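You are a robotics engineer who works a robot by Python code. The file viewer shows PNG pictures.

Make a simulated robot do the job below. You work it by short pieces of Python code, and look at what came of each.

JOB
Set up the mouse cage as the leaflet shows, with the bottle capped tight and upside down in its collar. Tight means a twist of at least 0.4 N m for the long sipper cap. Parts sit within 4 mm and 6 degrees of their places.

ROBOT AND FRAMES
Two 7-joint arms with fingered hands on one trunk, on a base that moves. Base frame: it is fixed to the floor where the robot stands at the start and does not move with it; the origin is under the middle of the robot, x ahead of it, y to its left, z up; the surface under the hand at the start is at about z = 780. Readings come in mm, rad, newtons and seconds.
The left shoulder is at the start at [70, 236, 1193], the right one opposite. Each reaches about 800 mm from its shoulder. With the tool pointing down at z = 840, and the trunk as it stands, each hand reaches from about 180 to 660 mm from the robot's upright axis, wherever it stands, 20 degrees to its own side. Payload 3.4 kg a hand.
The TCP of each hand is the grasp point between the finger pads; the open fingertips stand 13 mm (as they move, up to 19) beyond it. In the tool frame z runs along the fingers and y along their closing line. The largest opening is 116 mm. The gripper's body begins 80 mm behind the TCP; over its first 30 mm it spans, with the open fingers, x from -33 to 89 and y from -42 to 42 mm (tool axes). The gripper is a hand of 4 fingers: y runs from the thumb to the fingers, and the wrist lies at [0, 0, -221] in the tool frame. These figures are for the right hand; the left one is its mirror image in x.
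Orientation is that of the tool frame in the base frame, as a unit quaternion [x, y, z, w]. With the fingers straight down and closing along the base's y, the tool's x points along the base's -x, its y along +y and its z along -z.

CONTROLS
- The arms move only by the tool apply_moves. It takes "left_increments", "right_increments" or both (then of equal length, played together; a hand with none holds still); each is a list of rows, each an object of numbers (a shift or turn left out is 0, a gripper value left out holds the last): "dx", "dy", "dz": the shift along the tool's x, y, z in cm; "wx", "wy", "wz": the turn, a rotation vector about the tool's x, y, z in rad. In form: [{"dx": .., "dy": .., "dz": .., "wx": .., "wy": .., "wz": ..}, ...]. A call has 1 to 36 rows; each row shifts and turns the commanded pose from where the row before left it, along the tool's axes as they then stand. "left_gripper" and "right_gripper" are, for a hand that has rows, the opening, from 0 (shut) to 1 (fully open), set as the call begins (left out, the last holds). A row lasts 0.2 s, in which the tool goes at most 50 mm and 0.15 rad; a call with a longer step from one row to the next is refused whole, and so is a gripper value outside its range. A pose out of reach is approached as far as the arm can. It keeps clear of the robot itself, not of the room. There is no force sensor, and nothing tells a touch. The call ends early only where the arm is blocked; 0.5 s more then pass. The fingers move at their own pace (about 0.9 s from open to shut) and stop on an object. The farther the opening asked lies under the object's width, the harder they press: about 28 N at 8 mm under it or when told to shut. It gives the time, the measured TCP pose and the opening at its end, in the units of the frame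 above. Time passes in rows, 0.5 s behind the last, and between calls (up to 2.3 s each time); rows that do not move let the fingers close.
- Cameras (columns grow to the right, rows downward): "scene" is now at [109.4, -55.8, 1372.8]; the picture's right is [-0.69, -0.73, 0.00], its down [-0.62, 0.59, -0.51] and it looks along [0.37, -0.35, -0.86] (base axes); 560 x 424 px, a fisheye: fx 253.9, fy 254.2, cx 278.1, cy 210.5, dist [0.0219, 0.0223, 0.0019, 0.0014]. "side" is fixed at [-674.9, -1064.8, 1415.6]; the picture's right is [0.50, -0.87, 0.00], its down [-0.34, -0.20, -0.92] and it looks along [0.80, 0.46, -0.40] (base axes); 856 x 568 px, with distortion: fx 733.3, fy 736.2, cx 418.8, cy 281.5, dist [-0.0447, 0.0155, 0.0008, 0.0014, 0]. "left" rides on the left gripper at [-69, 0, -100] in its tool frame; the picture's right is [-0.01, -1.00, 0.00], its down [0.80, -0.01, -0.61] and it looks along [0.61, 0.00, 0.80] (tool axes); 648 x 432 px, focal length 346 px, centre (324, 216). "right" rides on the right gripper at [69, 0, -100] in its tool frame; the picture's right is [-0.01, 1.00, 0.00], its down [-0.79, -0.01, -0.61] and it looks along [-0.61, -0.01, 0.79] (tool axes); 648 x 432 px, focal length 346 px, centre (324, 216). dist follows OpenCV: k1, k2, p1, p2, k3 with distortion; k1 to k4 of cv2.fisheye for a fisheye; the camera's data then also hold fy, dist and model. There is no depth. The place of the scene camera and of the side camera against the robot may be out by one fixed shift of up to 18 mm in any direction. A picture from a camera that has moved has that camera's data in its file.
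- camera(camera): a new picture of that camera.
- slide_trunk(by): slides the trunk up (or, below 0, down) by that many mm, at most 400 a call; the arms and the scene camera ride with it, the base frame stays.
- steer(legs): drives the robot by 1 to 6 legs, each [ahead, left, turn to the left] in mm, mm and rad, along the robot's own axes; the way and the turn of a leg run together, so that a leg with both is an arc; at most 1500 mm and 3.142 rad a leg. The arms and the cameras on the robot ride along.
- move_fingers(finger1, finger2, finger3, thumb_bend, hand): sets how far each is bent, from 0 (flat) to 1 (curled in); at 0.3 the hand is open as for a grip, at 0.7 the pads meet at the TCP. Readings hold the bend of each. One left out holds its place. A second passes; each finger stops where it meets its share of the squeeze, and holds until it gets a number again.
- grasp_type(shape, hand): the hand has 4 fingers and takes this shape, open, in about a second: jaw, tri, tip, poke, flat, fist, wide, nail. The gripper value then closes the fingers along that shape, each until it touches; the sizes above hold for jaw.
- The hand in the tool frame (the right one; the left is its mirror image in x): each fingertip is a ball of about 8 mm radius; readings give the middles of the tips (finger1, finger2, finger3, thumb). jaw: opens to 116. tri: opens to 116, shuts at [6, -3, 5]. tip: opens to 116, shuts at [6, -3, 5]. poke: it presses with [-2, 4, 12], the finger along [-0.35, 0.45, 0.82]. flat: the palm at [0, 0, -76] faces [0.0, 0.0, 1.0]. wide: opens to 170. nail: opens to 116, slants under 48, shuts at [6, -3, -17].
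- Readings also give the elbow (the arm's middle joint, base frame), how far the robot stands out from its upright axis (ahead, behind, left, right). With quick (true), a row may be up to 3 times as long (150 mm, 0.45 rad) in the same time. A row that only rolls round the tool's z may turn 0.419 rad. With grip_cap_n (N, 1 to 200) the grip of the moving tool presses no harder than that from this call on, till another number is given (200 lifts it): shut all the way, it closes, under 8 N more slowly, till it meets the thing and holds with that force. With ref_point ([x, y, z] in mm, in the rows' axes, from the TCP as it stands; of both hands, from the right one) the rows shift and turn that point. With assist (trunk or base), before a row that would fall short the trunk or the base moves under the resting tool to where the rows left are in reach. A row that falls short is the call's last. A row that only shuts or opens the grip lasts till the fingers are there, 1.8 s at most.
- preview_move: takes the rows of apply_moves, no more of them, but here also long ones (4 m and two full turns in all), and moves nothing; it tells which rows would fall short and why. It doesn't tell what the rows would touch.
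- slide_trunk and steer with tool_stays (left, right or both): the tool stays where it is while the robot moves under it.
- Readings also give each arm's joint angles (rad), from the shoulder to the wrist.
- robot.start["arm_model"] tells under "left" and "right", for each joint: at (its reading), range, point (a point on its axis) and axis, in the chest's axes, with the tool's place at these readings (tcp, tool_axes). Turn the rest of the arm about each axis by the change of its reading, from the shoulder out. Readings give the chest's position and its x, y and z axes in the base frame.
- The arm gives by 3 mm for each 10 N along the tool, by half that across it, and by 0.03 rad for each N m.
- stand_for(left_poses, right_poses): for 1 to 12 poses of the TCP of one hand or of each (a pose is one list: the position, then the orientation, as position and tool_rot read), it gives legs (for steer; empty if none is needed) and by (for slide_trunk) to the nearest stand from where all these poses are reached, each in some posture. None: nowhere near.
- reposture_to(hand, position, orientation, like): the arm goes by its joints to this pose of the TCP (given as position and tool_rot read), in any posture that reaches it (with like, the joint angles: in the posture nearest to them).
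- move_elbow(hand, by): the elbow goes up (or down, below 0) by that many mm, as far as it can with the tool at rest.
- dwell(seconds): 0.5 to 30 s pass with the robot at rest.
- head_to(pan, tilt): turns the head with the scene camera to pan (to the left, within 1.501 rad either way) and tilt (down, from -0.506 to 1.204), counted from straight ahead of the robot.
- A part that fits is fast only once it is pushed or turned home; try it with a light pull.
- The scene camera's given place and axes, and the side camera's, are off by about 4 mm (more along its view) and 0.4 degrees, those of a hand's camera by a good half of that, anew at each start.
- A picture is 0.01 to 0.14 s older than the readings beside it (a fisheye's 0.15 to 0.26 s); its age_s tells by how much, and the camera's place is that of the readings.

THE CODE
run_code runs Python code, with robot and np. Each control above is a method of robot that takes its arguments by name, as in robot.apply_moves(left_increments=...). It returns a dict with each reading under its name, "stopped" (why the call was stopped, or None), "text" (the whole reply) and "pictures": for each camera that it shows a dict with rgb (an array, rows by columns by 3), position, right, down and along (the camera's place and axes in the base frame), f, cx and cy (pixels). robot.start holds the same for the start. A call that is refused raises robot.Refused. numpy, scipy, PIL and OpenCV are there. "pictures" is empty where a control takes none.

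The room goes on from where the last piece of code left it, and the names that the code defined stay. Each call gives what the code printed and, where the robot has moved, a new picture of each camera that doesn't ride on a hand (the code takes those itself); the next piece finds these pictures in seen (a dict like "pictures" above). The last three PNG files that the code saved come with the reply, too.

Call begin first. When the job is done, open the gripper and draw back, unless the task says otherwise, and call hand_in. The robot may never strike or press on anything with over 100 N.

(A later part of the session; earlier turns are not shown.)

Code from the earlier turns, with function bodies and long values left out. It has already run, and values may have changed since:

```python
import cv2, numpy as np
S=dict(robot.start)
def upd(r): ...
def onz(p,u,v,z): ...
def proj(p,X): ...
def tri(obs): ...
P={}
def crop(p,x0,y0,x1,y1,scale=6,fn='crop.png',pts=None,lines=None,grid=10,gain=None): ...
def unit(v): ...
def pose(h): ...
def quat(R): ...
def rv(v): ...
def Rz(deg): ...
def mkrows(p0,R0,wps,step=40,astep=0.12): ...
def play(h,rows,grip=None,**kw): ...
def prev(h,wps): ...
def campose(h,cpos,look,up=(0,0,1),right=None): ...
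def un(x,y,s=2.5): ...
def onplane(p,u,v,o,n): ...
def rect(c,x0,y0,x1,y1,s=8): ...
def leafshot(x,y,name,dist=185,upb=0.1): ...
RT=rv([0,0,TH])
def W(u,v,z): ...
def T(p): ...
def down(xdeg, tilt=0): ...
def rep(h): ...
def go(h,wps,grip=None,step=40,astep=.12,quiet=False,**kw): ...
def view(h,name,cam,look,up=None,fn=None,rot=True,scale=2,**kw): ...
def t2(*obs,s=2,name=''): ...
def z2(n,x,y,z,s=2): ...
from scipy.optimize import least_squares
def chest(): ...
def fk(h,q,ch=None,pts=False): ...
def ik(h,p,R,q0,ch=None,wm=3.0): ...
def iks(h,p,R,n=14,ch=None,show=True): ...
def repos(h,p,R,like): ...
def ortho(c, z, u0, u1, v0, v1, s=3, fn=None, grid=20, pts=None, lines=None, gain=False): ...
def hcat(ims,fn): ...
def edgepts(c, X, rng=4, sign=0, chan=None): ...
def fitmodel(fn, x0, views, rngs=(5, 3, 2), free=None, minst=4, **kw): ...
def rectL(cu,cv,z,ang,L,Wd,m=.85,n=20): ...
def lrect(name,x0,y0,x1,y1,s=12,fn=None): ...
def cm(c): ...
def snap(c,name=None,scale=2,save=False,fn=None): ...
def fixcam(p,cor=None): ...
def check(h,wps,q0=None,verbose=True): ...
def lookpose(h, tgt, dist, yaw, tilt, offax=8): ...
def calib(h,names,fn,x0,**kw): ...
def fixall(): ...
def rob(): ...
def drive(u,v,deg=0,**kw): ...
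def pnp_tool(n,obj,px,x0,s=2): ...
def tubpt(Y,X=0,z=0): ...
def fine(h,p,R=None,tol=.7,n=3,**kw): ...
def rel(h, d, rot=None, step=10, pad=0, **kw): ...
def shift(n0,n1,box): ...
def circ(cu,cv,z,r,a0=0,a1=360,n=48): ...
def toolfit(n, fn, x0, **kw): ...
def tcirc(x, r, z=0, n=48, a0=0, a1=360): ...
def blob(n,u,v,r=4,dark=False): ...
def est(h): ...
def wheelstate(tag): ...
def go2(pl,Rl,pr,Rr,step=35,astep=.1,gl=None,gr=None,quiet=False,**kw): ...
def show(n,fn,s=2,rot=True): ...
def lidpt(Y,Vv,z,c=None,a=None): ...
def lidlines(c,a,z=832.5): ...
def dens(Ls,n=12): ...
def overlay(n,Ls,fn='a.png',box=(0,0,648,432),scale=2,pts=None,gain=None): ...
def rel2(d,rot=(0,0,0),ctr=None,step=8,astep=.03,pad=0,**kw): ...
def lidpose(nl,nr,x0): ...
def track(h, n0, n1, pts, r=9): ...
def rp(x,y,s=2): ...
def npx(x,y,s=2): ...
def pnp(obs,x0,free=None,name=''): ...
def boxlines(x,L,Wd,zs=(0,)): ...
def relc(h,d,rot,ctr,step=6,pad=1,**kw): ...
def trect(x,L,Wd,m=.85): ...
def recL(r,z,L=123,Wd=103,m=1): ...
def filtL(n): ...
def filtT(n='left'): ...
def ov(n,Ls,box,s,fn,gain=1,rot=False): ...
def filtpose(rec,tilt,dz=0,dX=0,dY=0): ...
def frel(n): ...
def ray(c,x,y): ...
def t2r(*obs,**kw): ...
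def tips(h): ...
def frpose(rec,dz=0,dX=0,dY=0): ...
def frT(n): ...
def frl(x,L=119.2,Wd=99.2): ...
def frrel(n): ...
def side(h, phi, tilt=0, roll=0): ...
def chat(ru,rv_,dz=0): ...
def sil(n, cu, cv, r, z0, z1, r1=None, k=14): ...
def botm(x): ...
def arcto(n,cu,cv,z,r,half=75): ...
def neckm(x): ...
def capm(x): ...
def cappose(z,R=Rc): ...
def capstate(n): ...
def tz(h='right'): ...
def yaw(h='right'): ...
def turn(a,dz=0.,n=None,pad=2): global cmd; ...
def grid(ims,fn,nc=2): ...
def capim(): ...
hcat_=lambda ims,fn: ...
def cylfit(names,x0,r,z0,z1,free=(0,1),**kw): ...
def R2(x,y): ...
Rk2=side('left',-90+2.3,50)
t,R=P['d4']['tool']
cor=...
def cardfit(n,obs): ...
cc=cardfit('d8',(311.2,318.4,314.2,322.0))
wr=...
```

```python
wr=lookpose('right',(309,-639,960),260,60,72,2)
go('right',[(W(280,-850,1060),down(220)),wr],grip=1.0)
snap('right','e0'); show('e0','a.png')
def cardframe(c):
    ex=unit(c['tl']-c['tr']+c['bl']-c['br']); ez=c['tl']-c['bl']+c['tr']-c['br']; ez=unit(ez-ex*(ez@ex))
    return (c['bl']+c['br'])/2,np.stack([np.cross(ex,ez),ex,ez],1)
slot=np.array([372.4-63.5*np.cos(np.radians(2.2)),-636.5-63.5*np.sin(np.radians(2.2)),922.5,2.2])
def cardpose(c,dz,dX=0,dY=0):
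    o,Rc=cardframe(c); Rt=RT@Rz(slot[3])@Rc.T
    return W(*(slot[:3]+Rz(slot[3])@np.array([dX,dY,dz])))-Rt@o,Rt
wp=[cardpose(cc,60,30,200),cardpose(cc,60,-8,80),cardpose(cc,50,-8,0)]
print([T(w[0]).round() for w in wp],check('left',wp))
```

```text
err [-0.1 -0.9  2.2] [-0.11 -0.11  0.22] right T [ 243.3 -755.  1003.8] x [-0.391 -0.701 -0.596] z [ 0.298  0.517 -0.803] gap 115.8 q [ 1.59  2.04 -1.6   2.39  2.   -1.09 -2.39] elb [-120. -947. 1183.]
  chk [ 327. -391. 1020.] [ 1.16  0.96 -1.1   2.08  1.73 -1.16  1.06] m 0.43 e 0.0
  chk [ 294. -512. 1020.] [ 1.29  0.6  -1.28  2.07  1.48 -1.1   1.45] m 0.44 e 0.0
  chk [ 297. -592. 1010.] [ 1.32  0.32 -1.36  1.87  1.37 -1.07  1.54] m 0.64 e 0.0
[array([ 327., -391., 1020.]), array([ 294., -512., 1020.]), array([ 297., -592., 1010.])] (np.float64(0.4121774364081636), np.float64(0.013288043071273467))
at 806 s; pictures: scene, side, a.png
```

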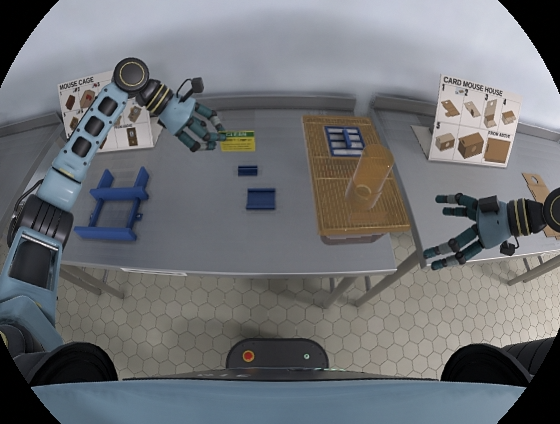

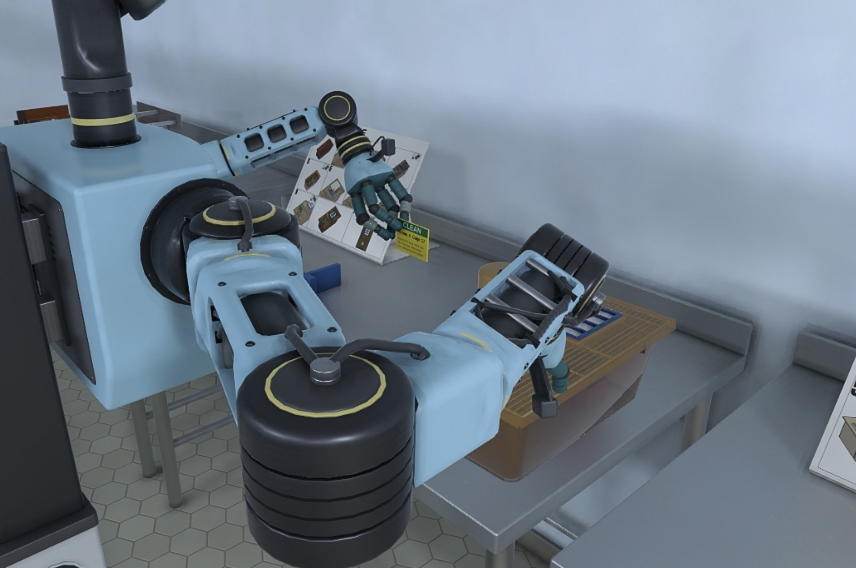

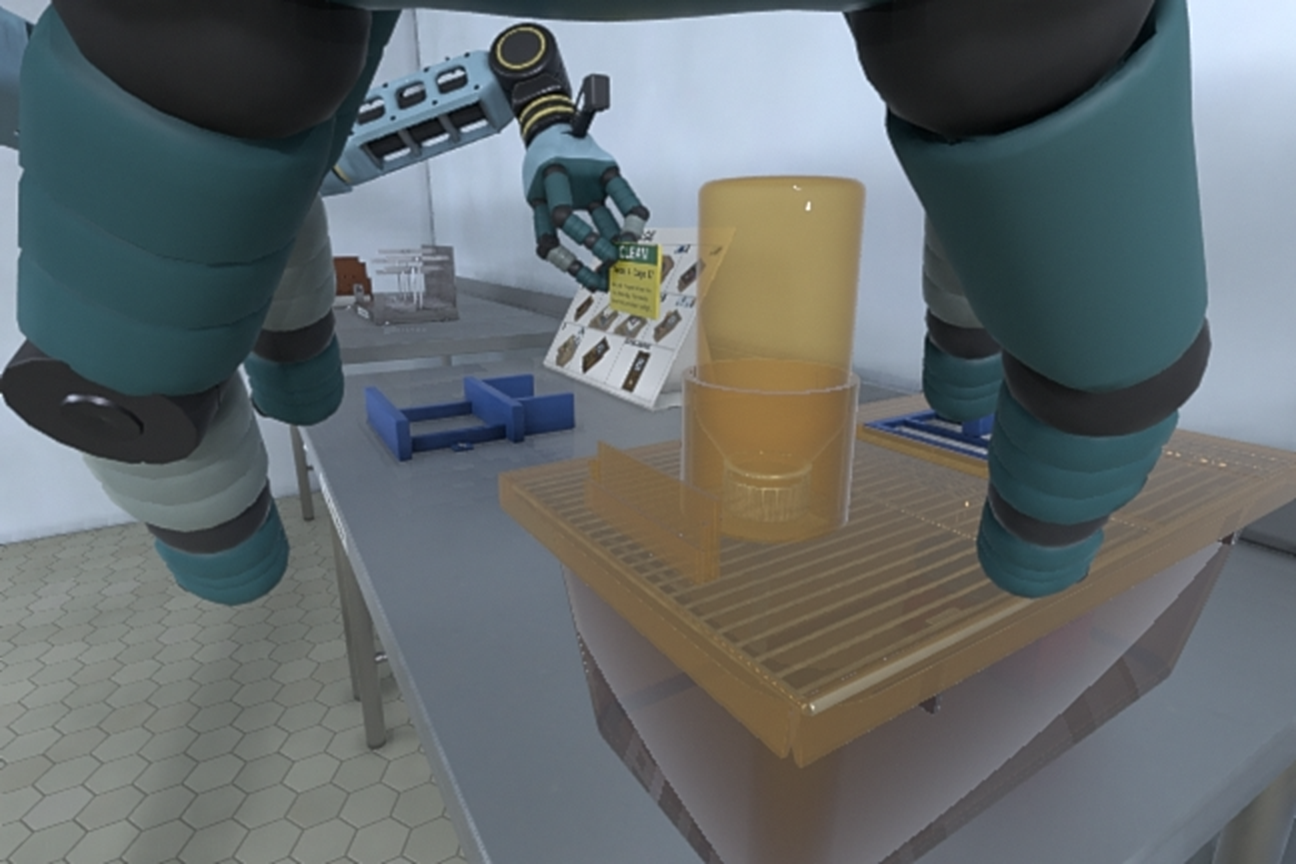

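```python
go('left',wp[:2],step=20); snap('left','d9')
go('left',wp[2:],step=12)
snap('left','d10'); snap('right','e1'); show('e1','a.png')
def slotL(s):
    Rr=Rz(s[3]); f=lambda a:np.array(a,float)@Rr.T+s[:3]
    return [f([[2.5,-42.5,29],[2.5,42.5,29],[5.5,42.5,29],[5.5,-42.5,29],[2.5,-42.5,29]]),f([[-2.5,-42.5,12],[-2.5,42.5,12],[-5.5,42.5,12],[-5.5,-42.5,12],[-2.5,-42.5,12]]),f([[-2.5,39.5,19],[2.5,39.5,19]]),f([[-2.5,-39.5,19],[2.5,-39.5,19]])]
hcat_([ov('d10',L,(270,0,380,240),5,'x.png',gain=1) for L in ([],slotL(slot))],'b.png')
show('d10','c.png',rot=False)
```

```text
err [-2.1 -1.1  1.2] [ 0.08 -0.11 -0.07] left T [ 291.8 -513.6 1021. ] x [-0.018  0.767 -0.641] z [ 0.058 -0.639 -0.767] gap 0.1 q [ 1.    0.5  -1.    2.09  1.32 -1.34  1.4 ] elb [ 194. -109. 1065.]
err [ 0.2  0.2 -1.6] [ 0.08 -0.11 -0.07] left T [ 297.1 -592.2 1008.2] x [-0.018  0.767 -0.641] z [ 0.058 -0.639 -0.767] gap 0.1 q [ 1.05  0.24 -1.12  1.88  1.19 -1.3   1.46] elb [ 215. -174. 1066.]
at 812 s; pictures: scene, side, x.png, b.png, c.png
```

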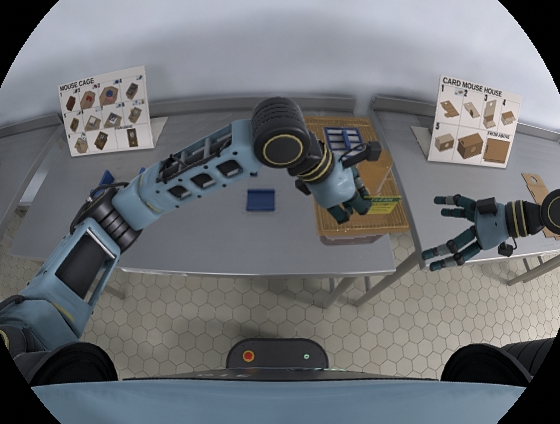

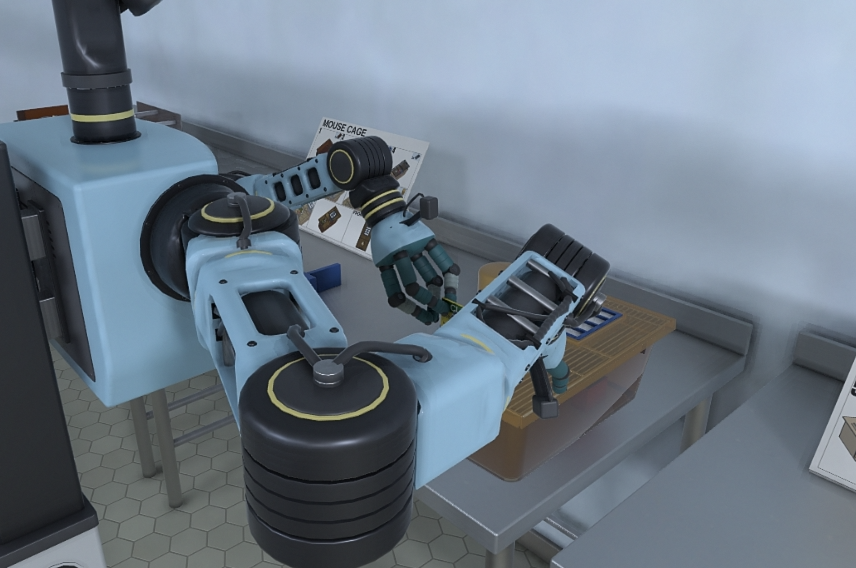

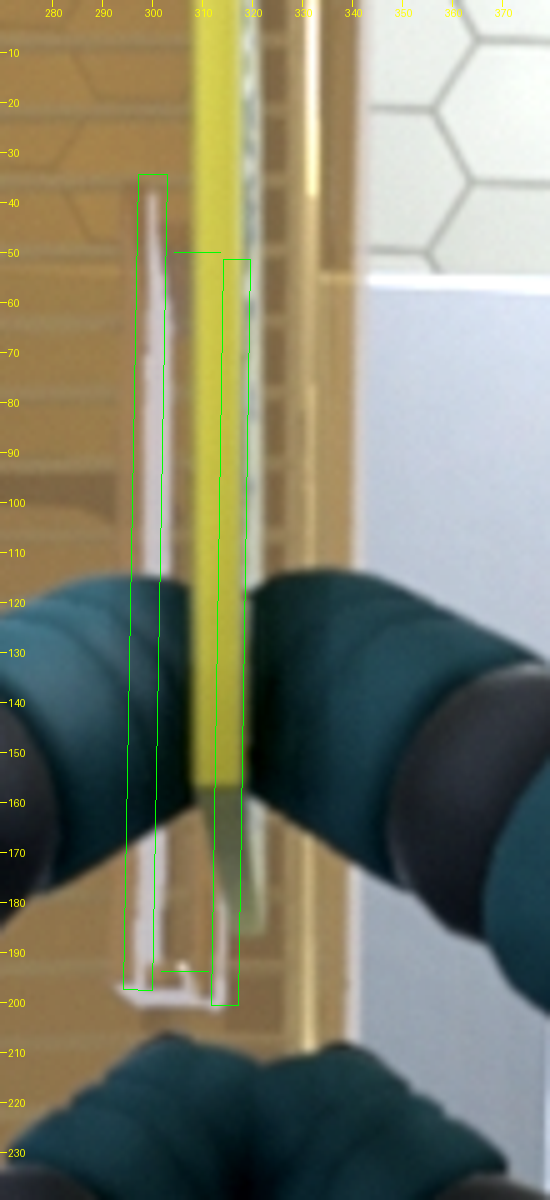

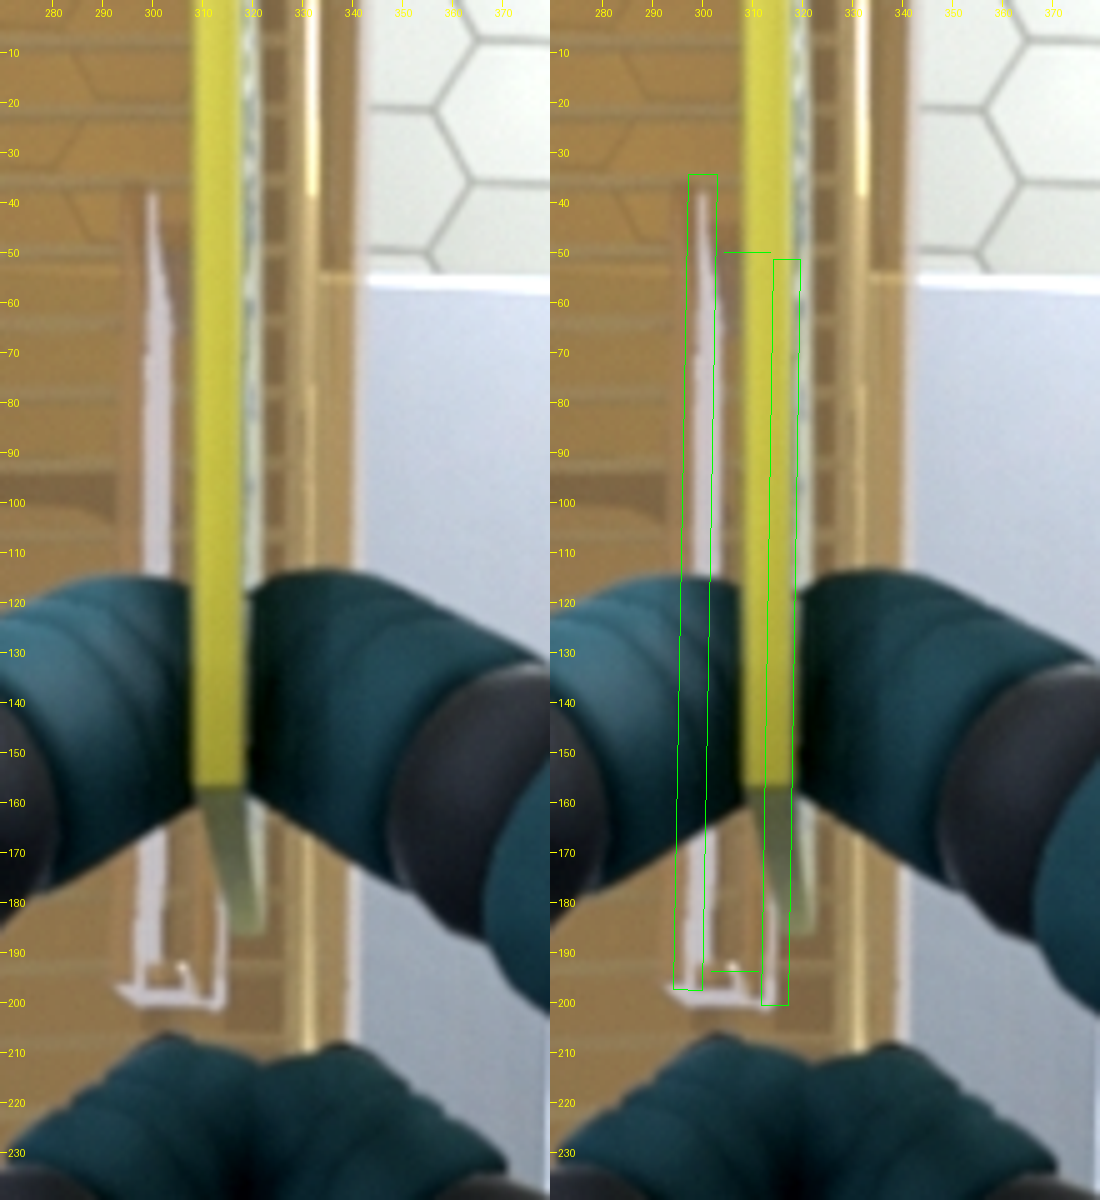

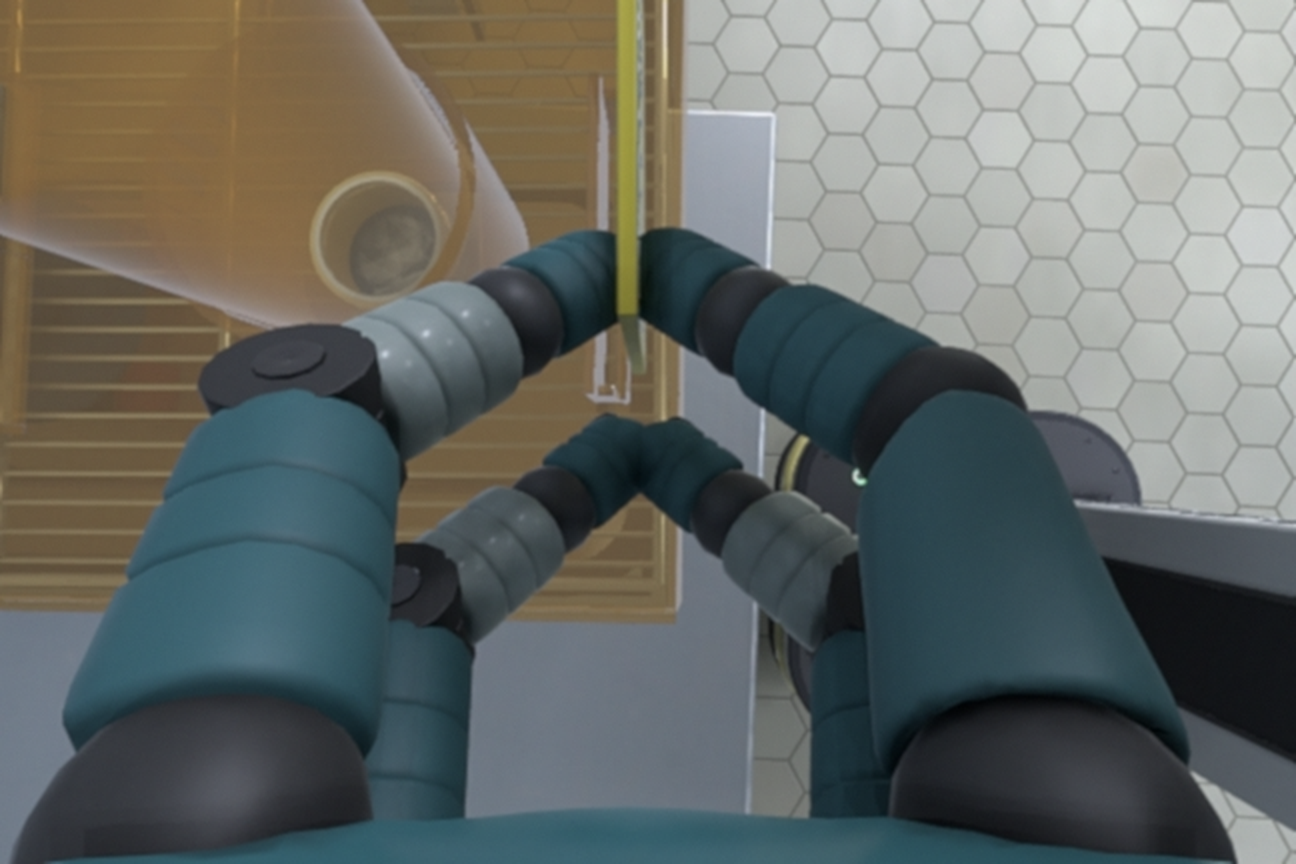

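```python
slot2=slot.copy(); slot2[:2]+=Rz(2.2)[:2,:2]@[2.0,0]
def slotL(s,g=2.2,w=2.6,hb=29,hf=12,he=19,Li=39.5,Lo=42):
    Rr=Rz(s[3]); f=lambda a:np.array(a,float)@Rr.T+s[:3]
    return [f([[g,-Lo,hb],[g,Lo,hb],[g+w,Lo,hb],[g+w,-Lo,hb],[g,-Lo,hb]]),f([[-g,-Lo,hf],[-g,Lo,hf],[-g-w,Lo,hf],[-g-w,-Lo,hf],[-g,-Lo,hf]]),f([[-g,Li,he],[g,Li,he]]),f([[-g,-Li,he],[g,-Li,he]]),f([[-g-w,-Lo,0],[-g-w,Lo,0]])]
cc=cardfit('d10',(313.2,319.0,312.9,319.2))
def cardT(n,c):
    t,R=P[n]['tool']; return [T(np.array([c[k] for k in('tl','tr','br','bl','tl')])@R.T+t)]
hcat_([ov('e1',L,(270,130,390,330),5,'x.png',gain=1) for L in ([],slotL(slot2)+cardT('d10',cc))],'a.png')
hcat_([ov('d9',L,(270,0,350,110),8,'x.png',gain=1) for L in ([],slotL(slot2))],'b.png')
import os; os.remove('x.png')
```

```text
[ 2.14 -1.48  0.45] [-0.17  0.14  0.17 -0.15] {'tl': array([313. , 156.6]), 'bl': array([319.1, 182.6]), 'tr': array([313.1, -92.4]), 'br': array([319.1,  19.9])}
at 812 s; pictures: a.png, b.png
```

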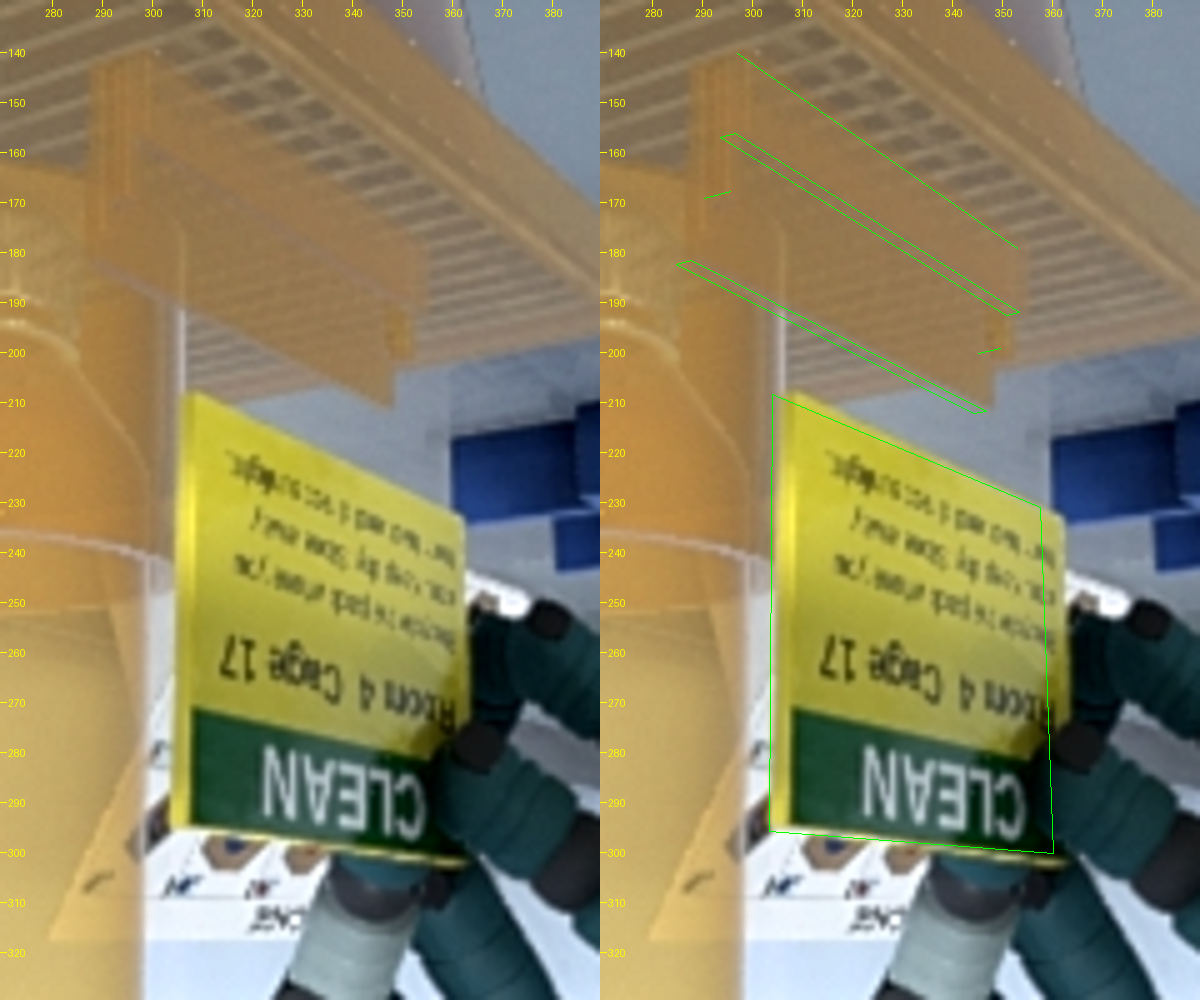

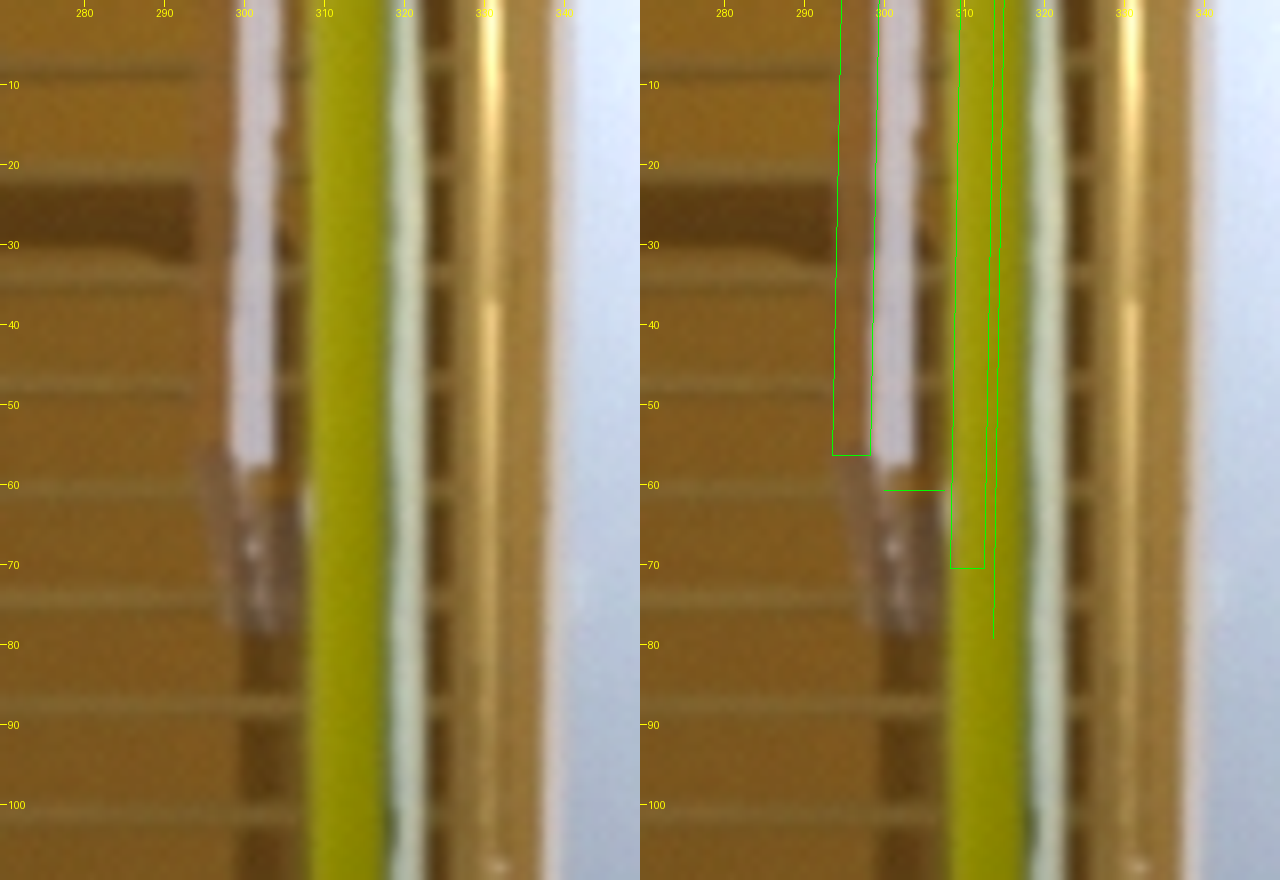

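```python
slot=slot2.copy()
pv=np.array([-19,0,4.])
cor0={k:v.copy() for k,v in cor.items()}
for sg in(1,-1):
    cor={k:pv+rv([0,sg*np.radians(1.4),0])@(v-pv) for k,v in cor0.items()}
    c_=cardfit('d10',(313.2,319.0,312.9,319.2))
    if proj(P['d10'],P['d10']['tool'][0]+P['d10']['tool'][1]@c_['bl'])[1]>183: cc=c_; cor1=cor
cor=cor1
def crel(n,c):
    t,R=P[n]['tool']; o={k:(Rz(-slot[3])@(T(t+R@v)-slot[:3])).round(1) for k,v in c.items()}; print(o); return o
w=cardpose(cc,38,-3,0); go('left',w,step=6); w=cardpose(cc,25,-2.5,0); go('left',w,step=5)
snap('left','d11'); snap('right','e2'); crel('d11',cc)
hcat_([ov('d11',L,(280,0,350,220),6,'x.png',gain=1) for L in ([],slotL(slot,he=21)+cardT('d11',cc))],'a.png')
hcat_([ov('e2',L,(270,130,390,300),5,'x.png',gain=1) for L in ([],slotL(slot,he=21)+cardT('d11',cc))],'b.png'); os.remove('x.png')
```

```text
[ 2.14 -1.5   0.47] [-0.19  0.16  0.19 -0.16] {'tl': array([313. , 155.7]), 'bl': array([319.2, 185.1]), 'tr': array([313.1, -88. ]), 'br': array([319. ,  24.4])}
[ 2.14 -1.47  0.43] [-0.15  0.13  0.15 -0.13] {'tl': array([313.1, 157.5]), 'bl': array([319.1, 180.2]), 'tr': array([313. , -96.8]), 'br': array([319.1,  15.3])}
err [-0.3  0.8  0.3] [-0.12  0.38 -0.11] left T [ 304.3 -591.5  997.7] x [-0.009  0.75  -0.662] z [ 0.035 -0.661 -0.749] gap 0.1 q [ 1.02  0.26 -1.11  1.85  1.21 -1.25  1.39] elb [ 210. -171. 1062.]
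err [ 0.4 -1.1  0. ] [-0.05 -0.01  0.21] left T [ 305.5 -593.4  984.4] x [-0.009  0.75  -0.661] z [ 0.044 -0.66  -0.75 ] gap 0.1 q [ 1.    0.26 -1.13  1.85  1.18 -1.23  1.39] elb [ 207. -170. 1053.]
{'tl': array([-1.7, 37.1, 81. ]), 'bl': array([-1.7, 36.9, 25.3]), 'tr': array([ -1.4, -38.4,  81. ]), 'br': array([ -1.4, -38.6,  25.3])}
at 813 s; pictures: scene, side, a.png, b.png
```

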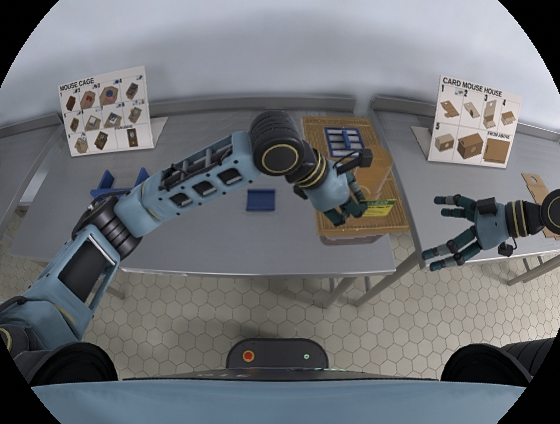

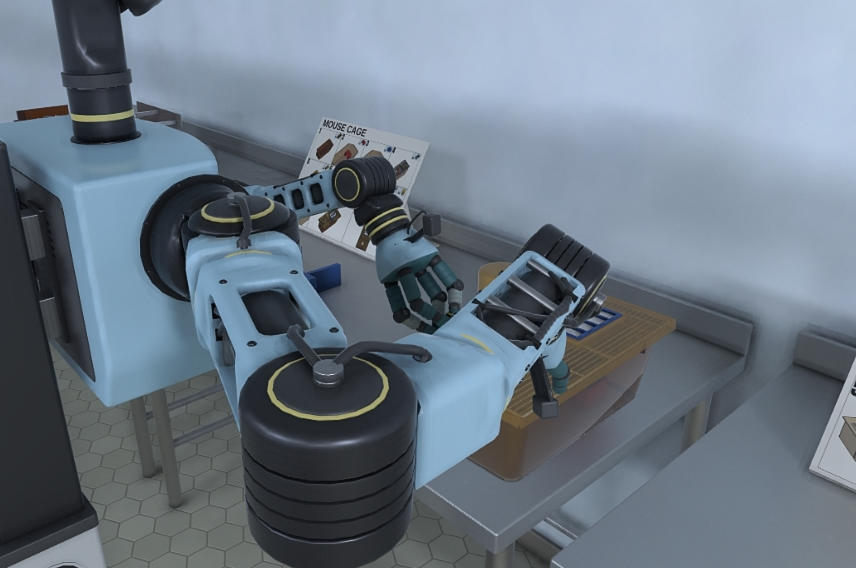

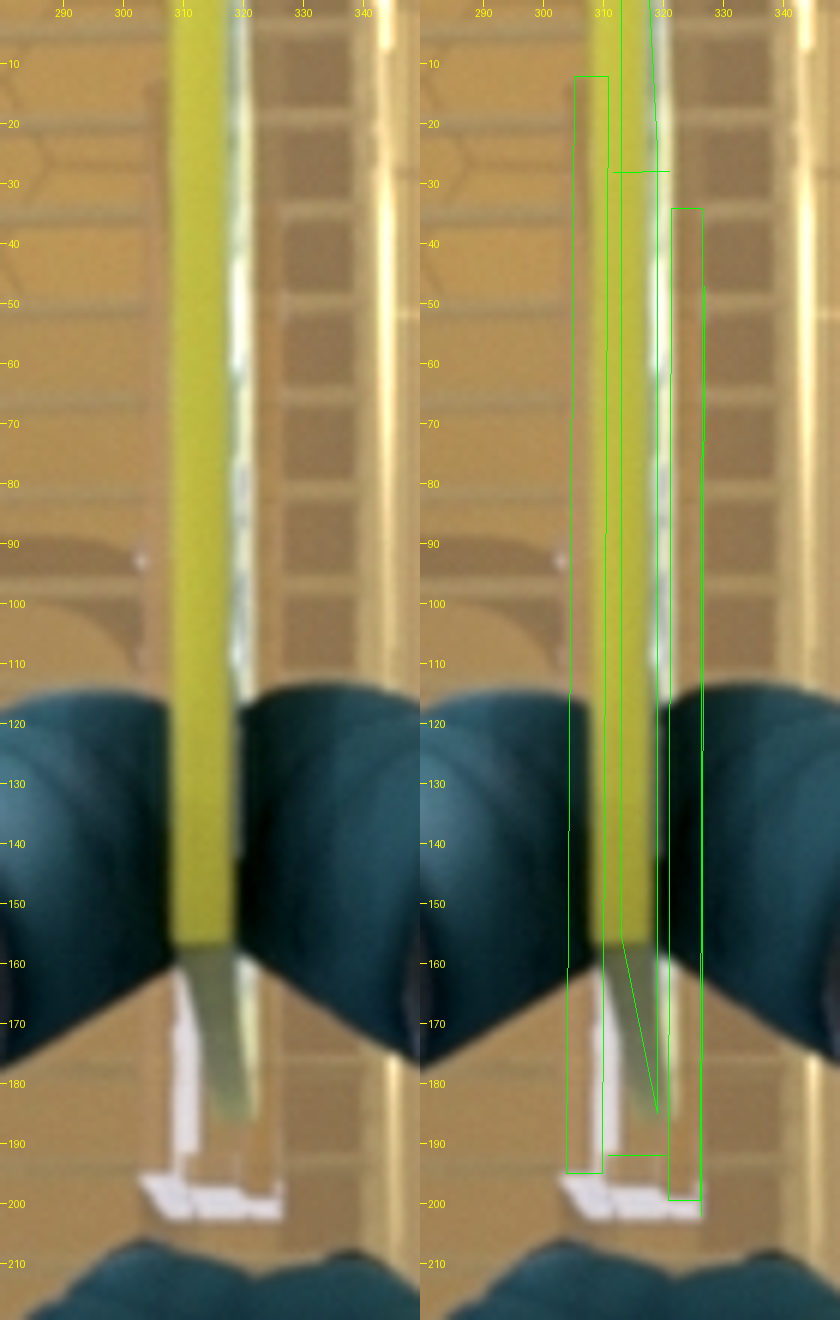

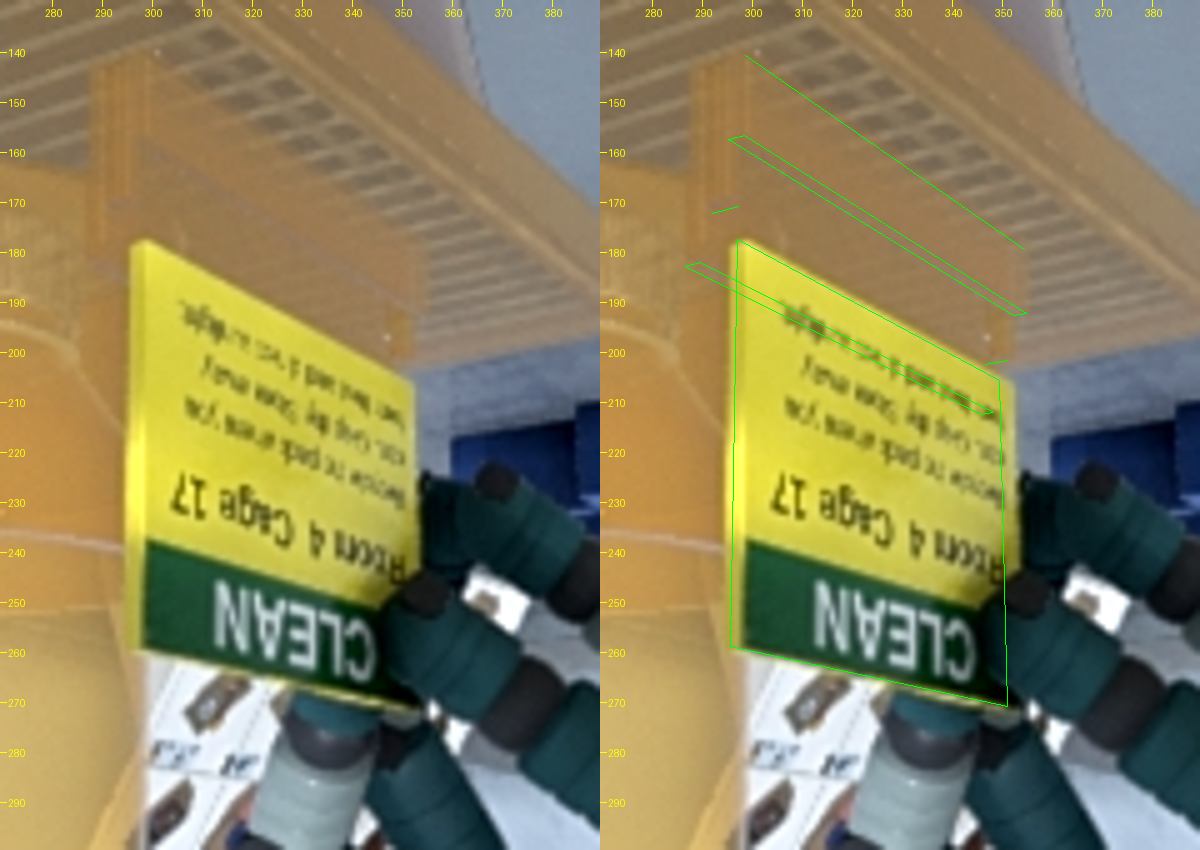

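```python
rel('left',(2.4,0.9,0),pad=1); snap('left','d12'); crel('d12',cc)
rel('left',(0,0,-9),step=3,pad=1); snap('left','d13'); snap('right','e3'); crel('d13',cc)
hcat_([ov(n,[],(280,0,350,220),6,'x.png',gain=1) for n in ('d12','d13')],'a.png')
ov('e3',[],(270,130,390,300),5,'b.png',gain=1); os.remove('x.png')
```

```text
rel [2.4 0.9 0. ] -> [1.7 0.2 0. ] at [ 307.2 -593.2  984.4] rot [ 0.03 -0.02 -0.06] gap 0.1
{'tl': array([ 0.2, 37. , 80.7]), 'bl': array([ 0.2, 36.8, 25. ]), 'tr': array([  0.5, -38.5,  80.7]), 'br': array([  0.5, -38.7,  25. ])}
rel [ 0  0 -9] -> [ 0.9  0.3 -8.9] at [ 308.1 -592.9  975.5] rot [0. 0. 0.] gap 0.1
{'tl': array([ 1.3, 37.5, 71.7]), 'bl': array([ 1.3, 37.3, 15.9]), 'tr': array([  1.6, -38. ,  71.7]), 'br': array([  1.6, -38.2,  16. ])}
at 815 s; pictures: scene, side, a.png, b.png
```

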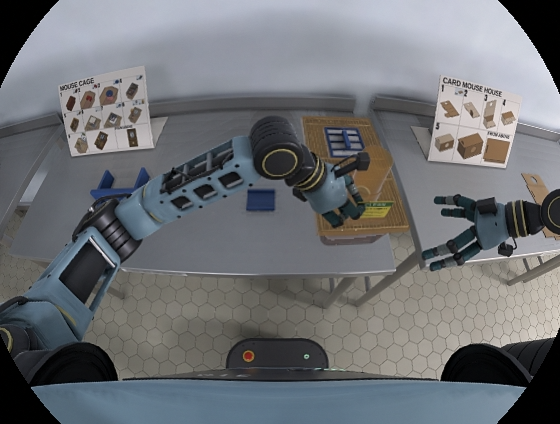

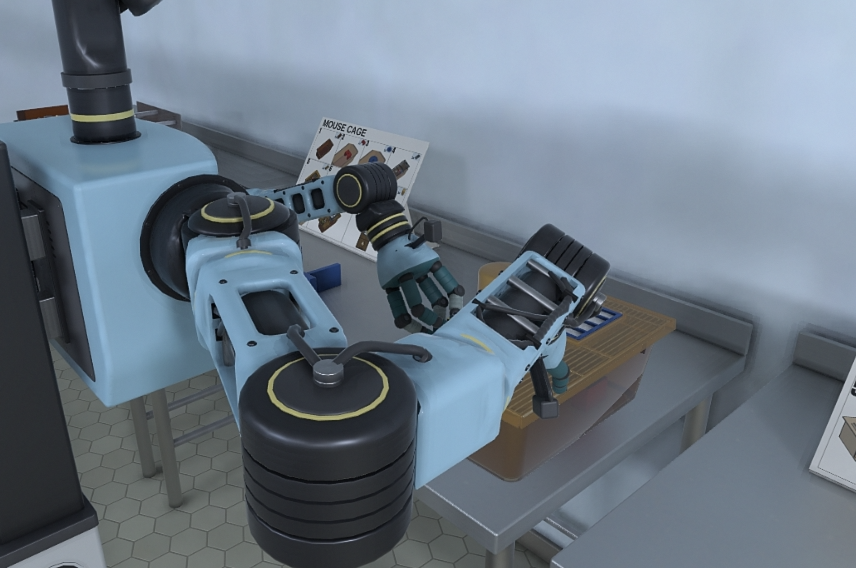

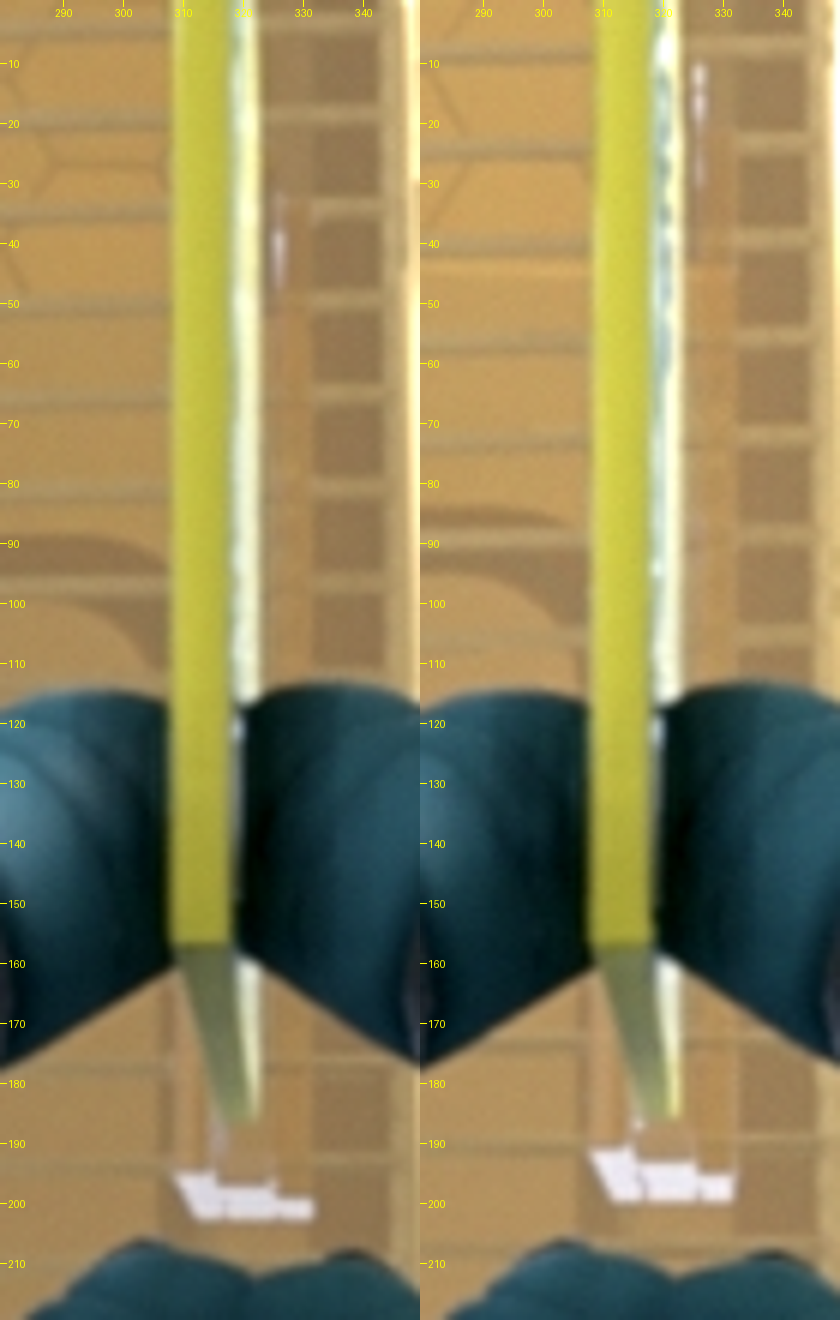

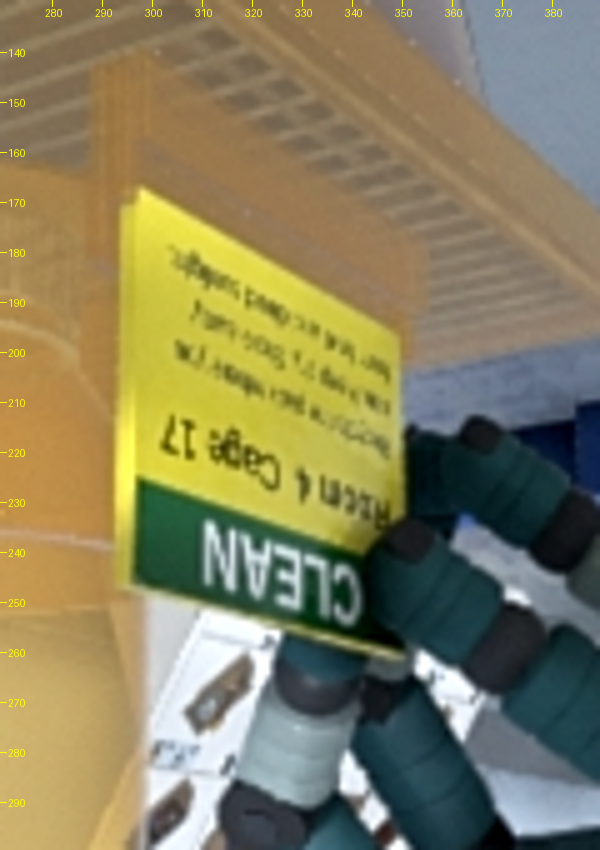

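```python
rel('left',(-0.3,0,-9),step=3,pad=1); snap('left','d14'); crel('d14',cc); zp=tz('left')[2]
for i in range(5):
    rel('left',(0,0,-2),step=2,pad=1); z_=tz('left')[2]; o=crel('tmp',cc)
    if o['bl'][2]<0.3 or (zp-z_<0.5 and o['bl'][2]<2): break
    zp=z_
snap('left','d15'); snap('right','e4')
hcat_([ov(n,[],(280,0,350,220),6,'x.png',gain=1) for n in ('d14','d15')],'a.png')
ov('e4',[],(270,120,390,290),6,'b.png',gain=1); os.remove('x.png'); show('e4','c.png')
```

```text
rel [-0.3  0.  -9. ] -> [ 1.2  1.7 -9.1] at [ 309.4 -591.2  966.4] rot [0. 0. 0.] gap 0.1
{'tl': array([ 1.5, 37.8, 62.2]), 'bl': array([ 1.4, 37.7,  6.5]), 'tr': array([  1.8, -37.7,  62.2]), 'br': array([  1.7, -37.8,   6.5])}
rel [ 0  0 -2] -> [-2.4 -1.5 -2.2] at [ 306.9 -592.7  964.2] rot [0. 0. 0.] gap 0.1
{'tl': array([ 0.4, 37.2, 60.9]), 'bl': array([ 0.3, 37. ,  5.2]), 'tr': array([  0.6, -38.3,  60.9]), 'br': array([  0.6, -38.5,   5.2])}
rel [ 0  0 -2] -> [ 1.4  0.  -1.4] at [ 308.3 -592.7  962.8] rot [0. 0. 0.] gap 0.1
{'tl': array([ 0.6, 37.5, 59.2]), 'bl': array([ 0.5, 37.3,  3.4]), 'tr': array([  0.9, -38. ,  59.3]), 'br': array([  0.8, -38.2,   3.5])}
rel [ 0  0 -2] -> [-0.6 -1.  -1.4] at [ 307.7 -593.8  961.4] rot [0. 0. 0.] gap 0.1
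{'tl': array([ 0.7, 36.5, 57.3]), 'bl': array([ 0.6, 36.3,  1.6]), 'tr': array([  0.9, -39. ,  57.3]), 'br': array([  0.9, -39.2,   1.6])}
rel [ 0  0 -2] -> [-0.1  1.1 -2.2] at [ 307.6 -592.6  959.2] rot [0. 0. 0.] gap 0.1
{'tl': array([ 0.5, 37.1, 55.1]), 'bl': array([ 0.6, 36.9, -0.6]), 'tr': array([  0.8, -38.4,  55.1]), 'br': array([  0.8, -38.6,  -0.6])}
at 819 s; pictures: scene, side, a.png, b.png, c.png
```

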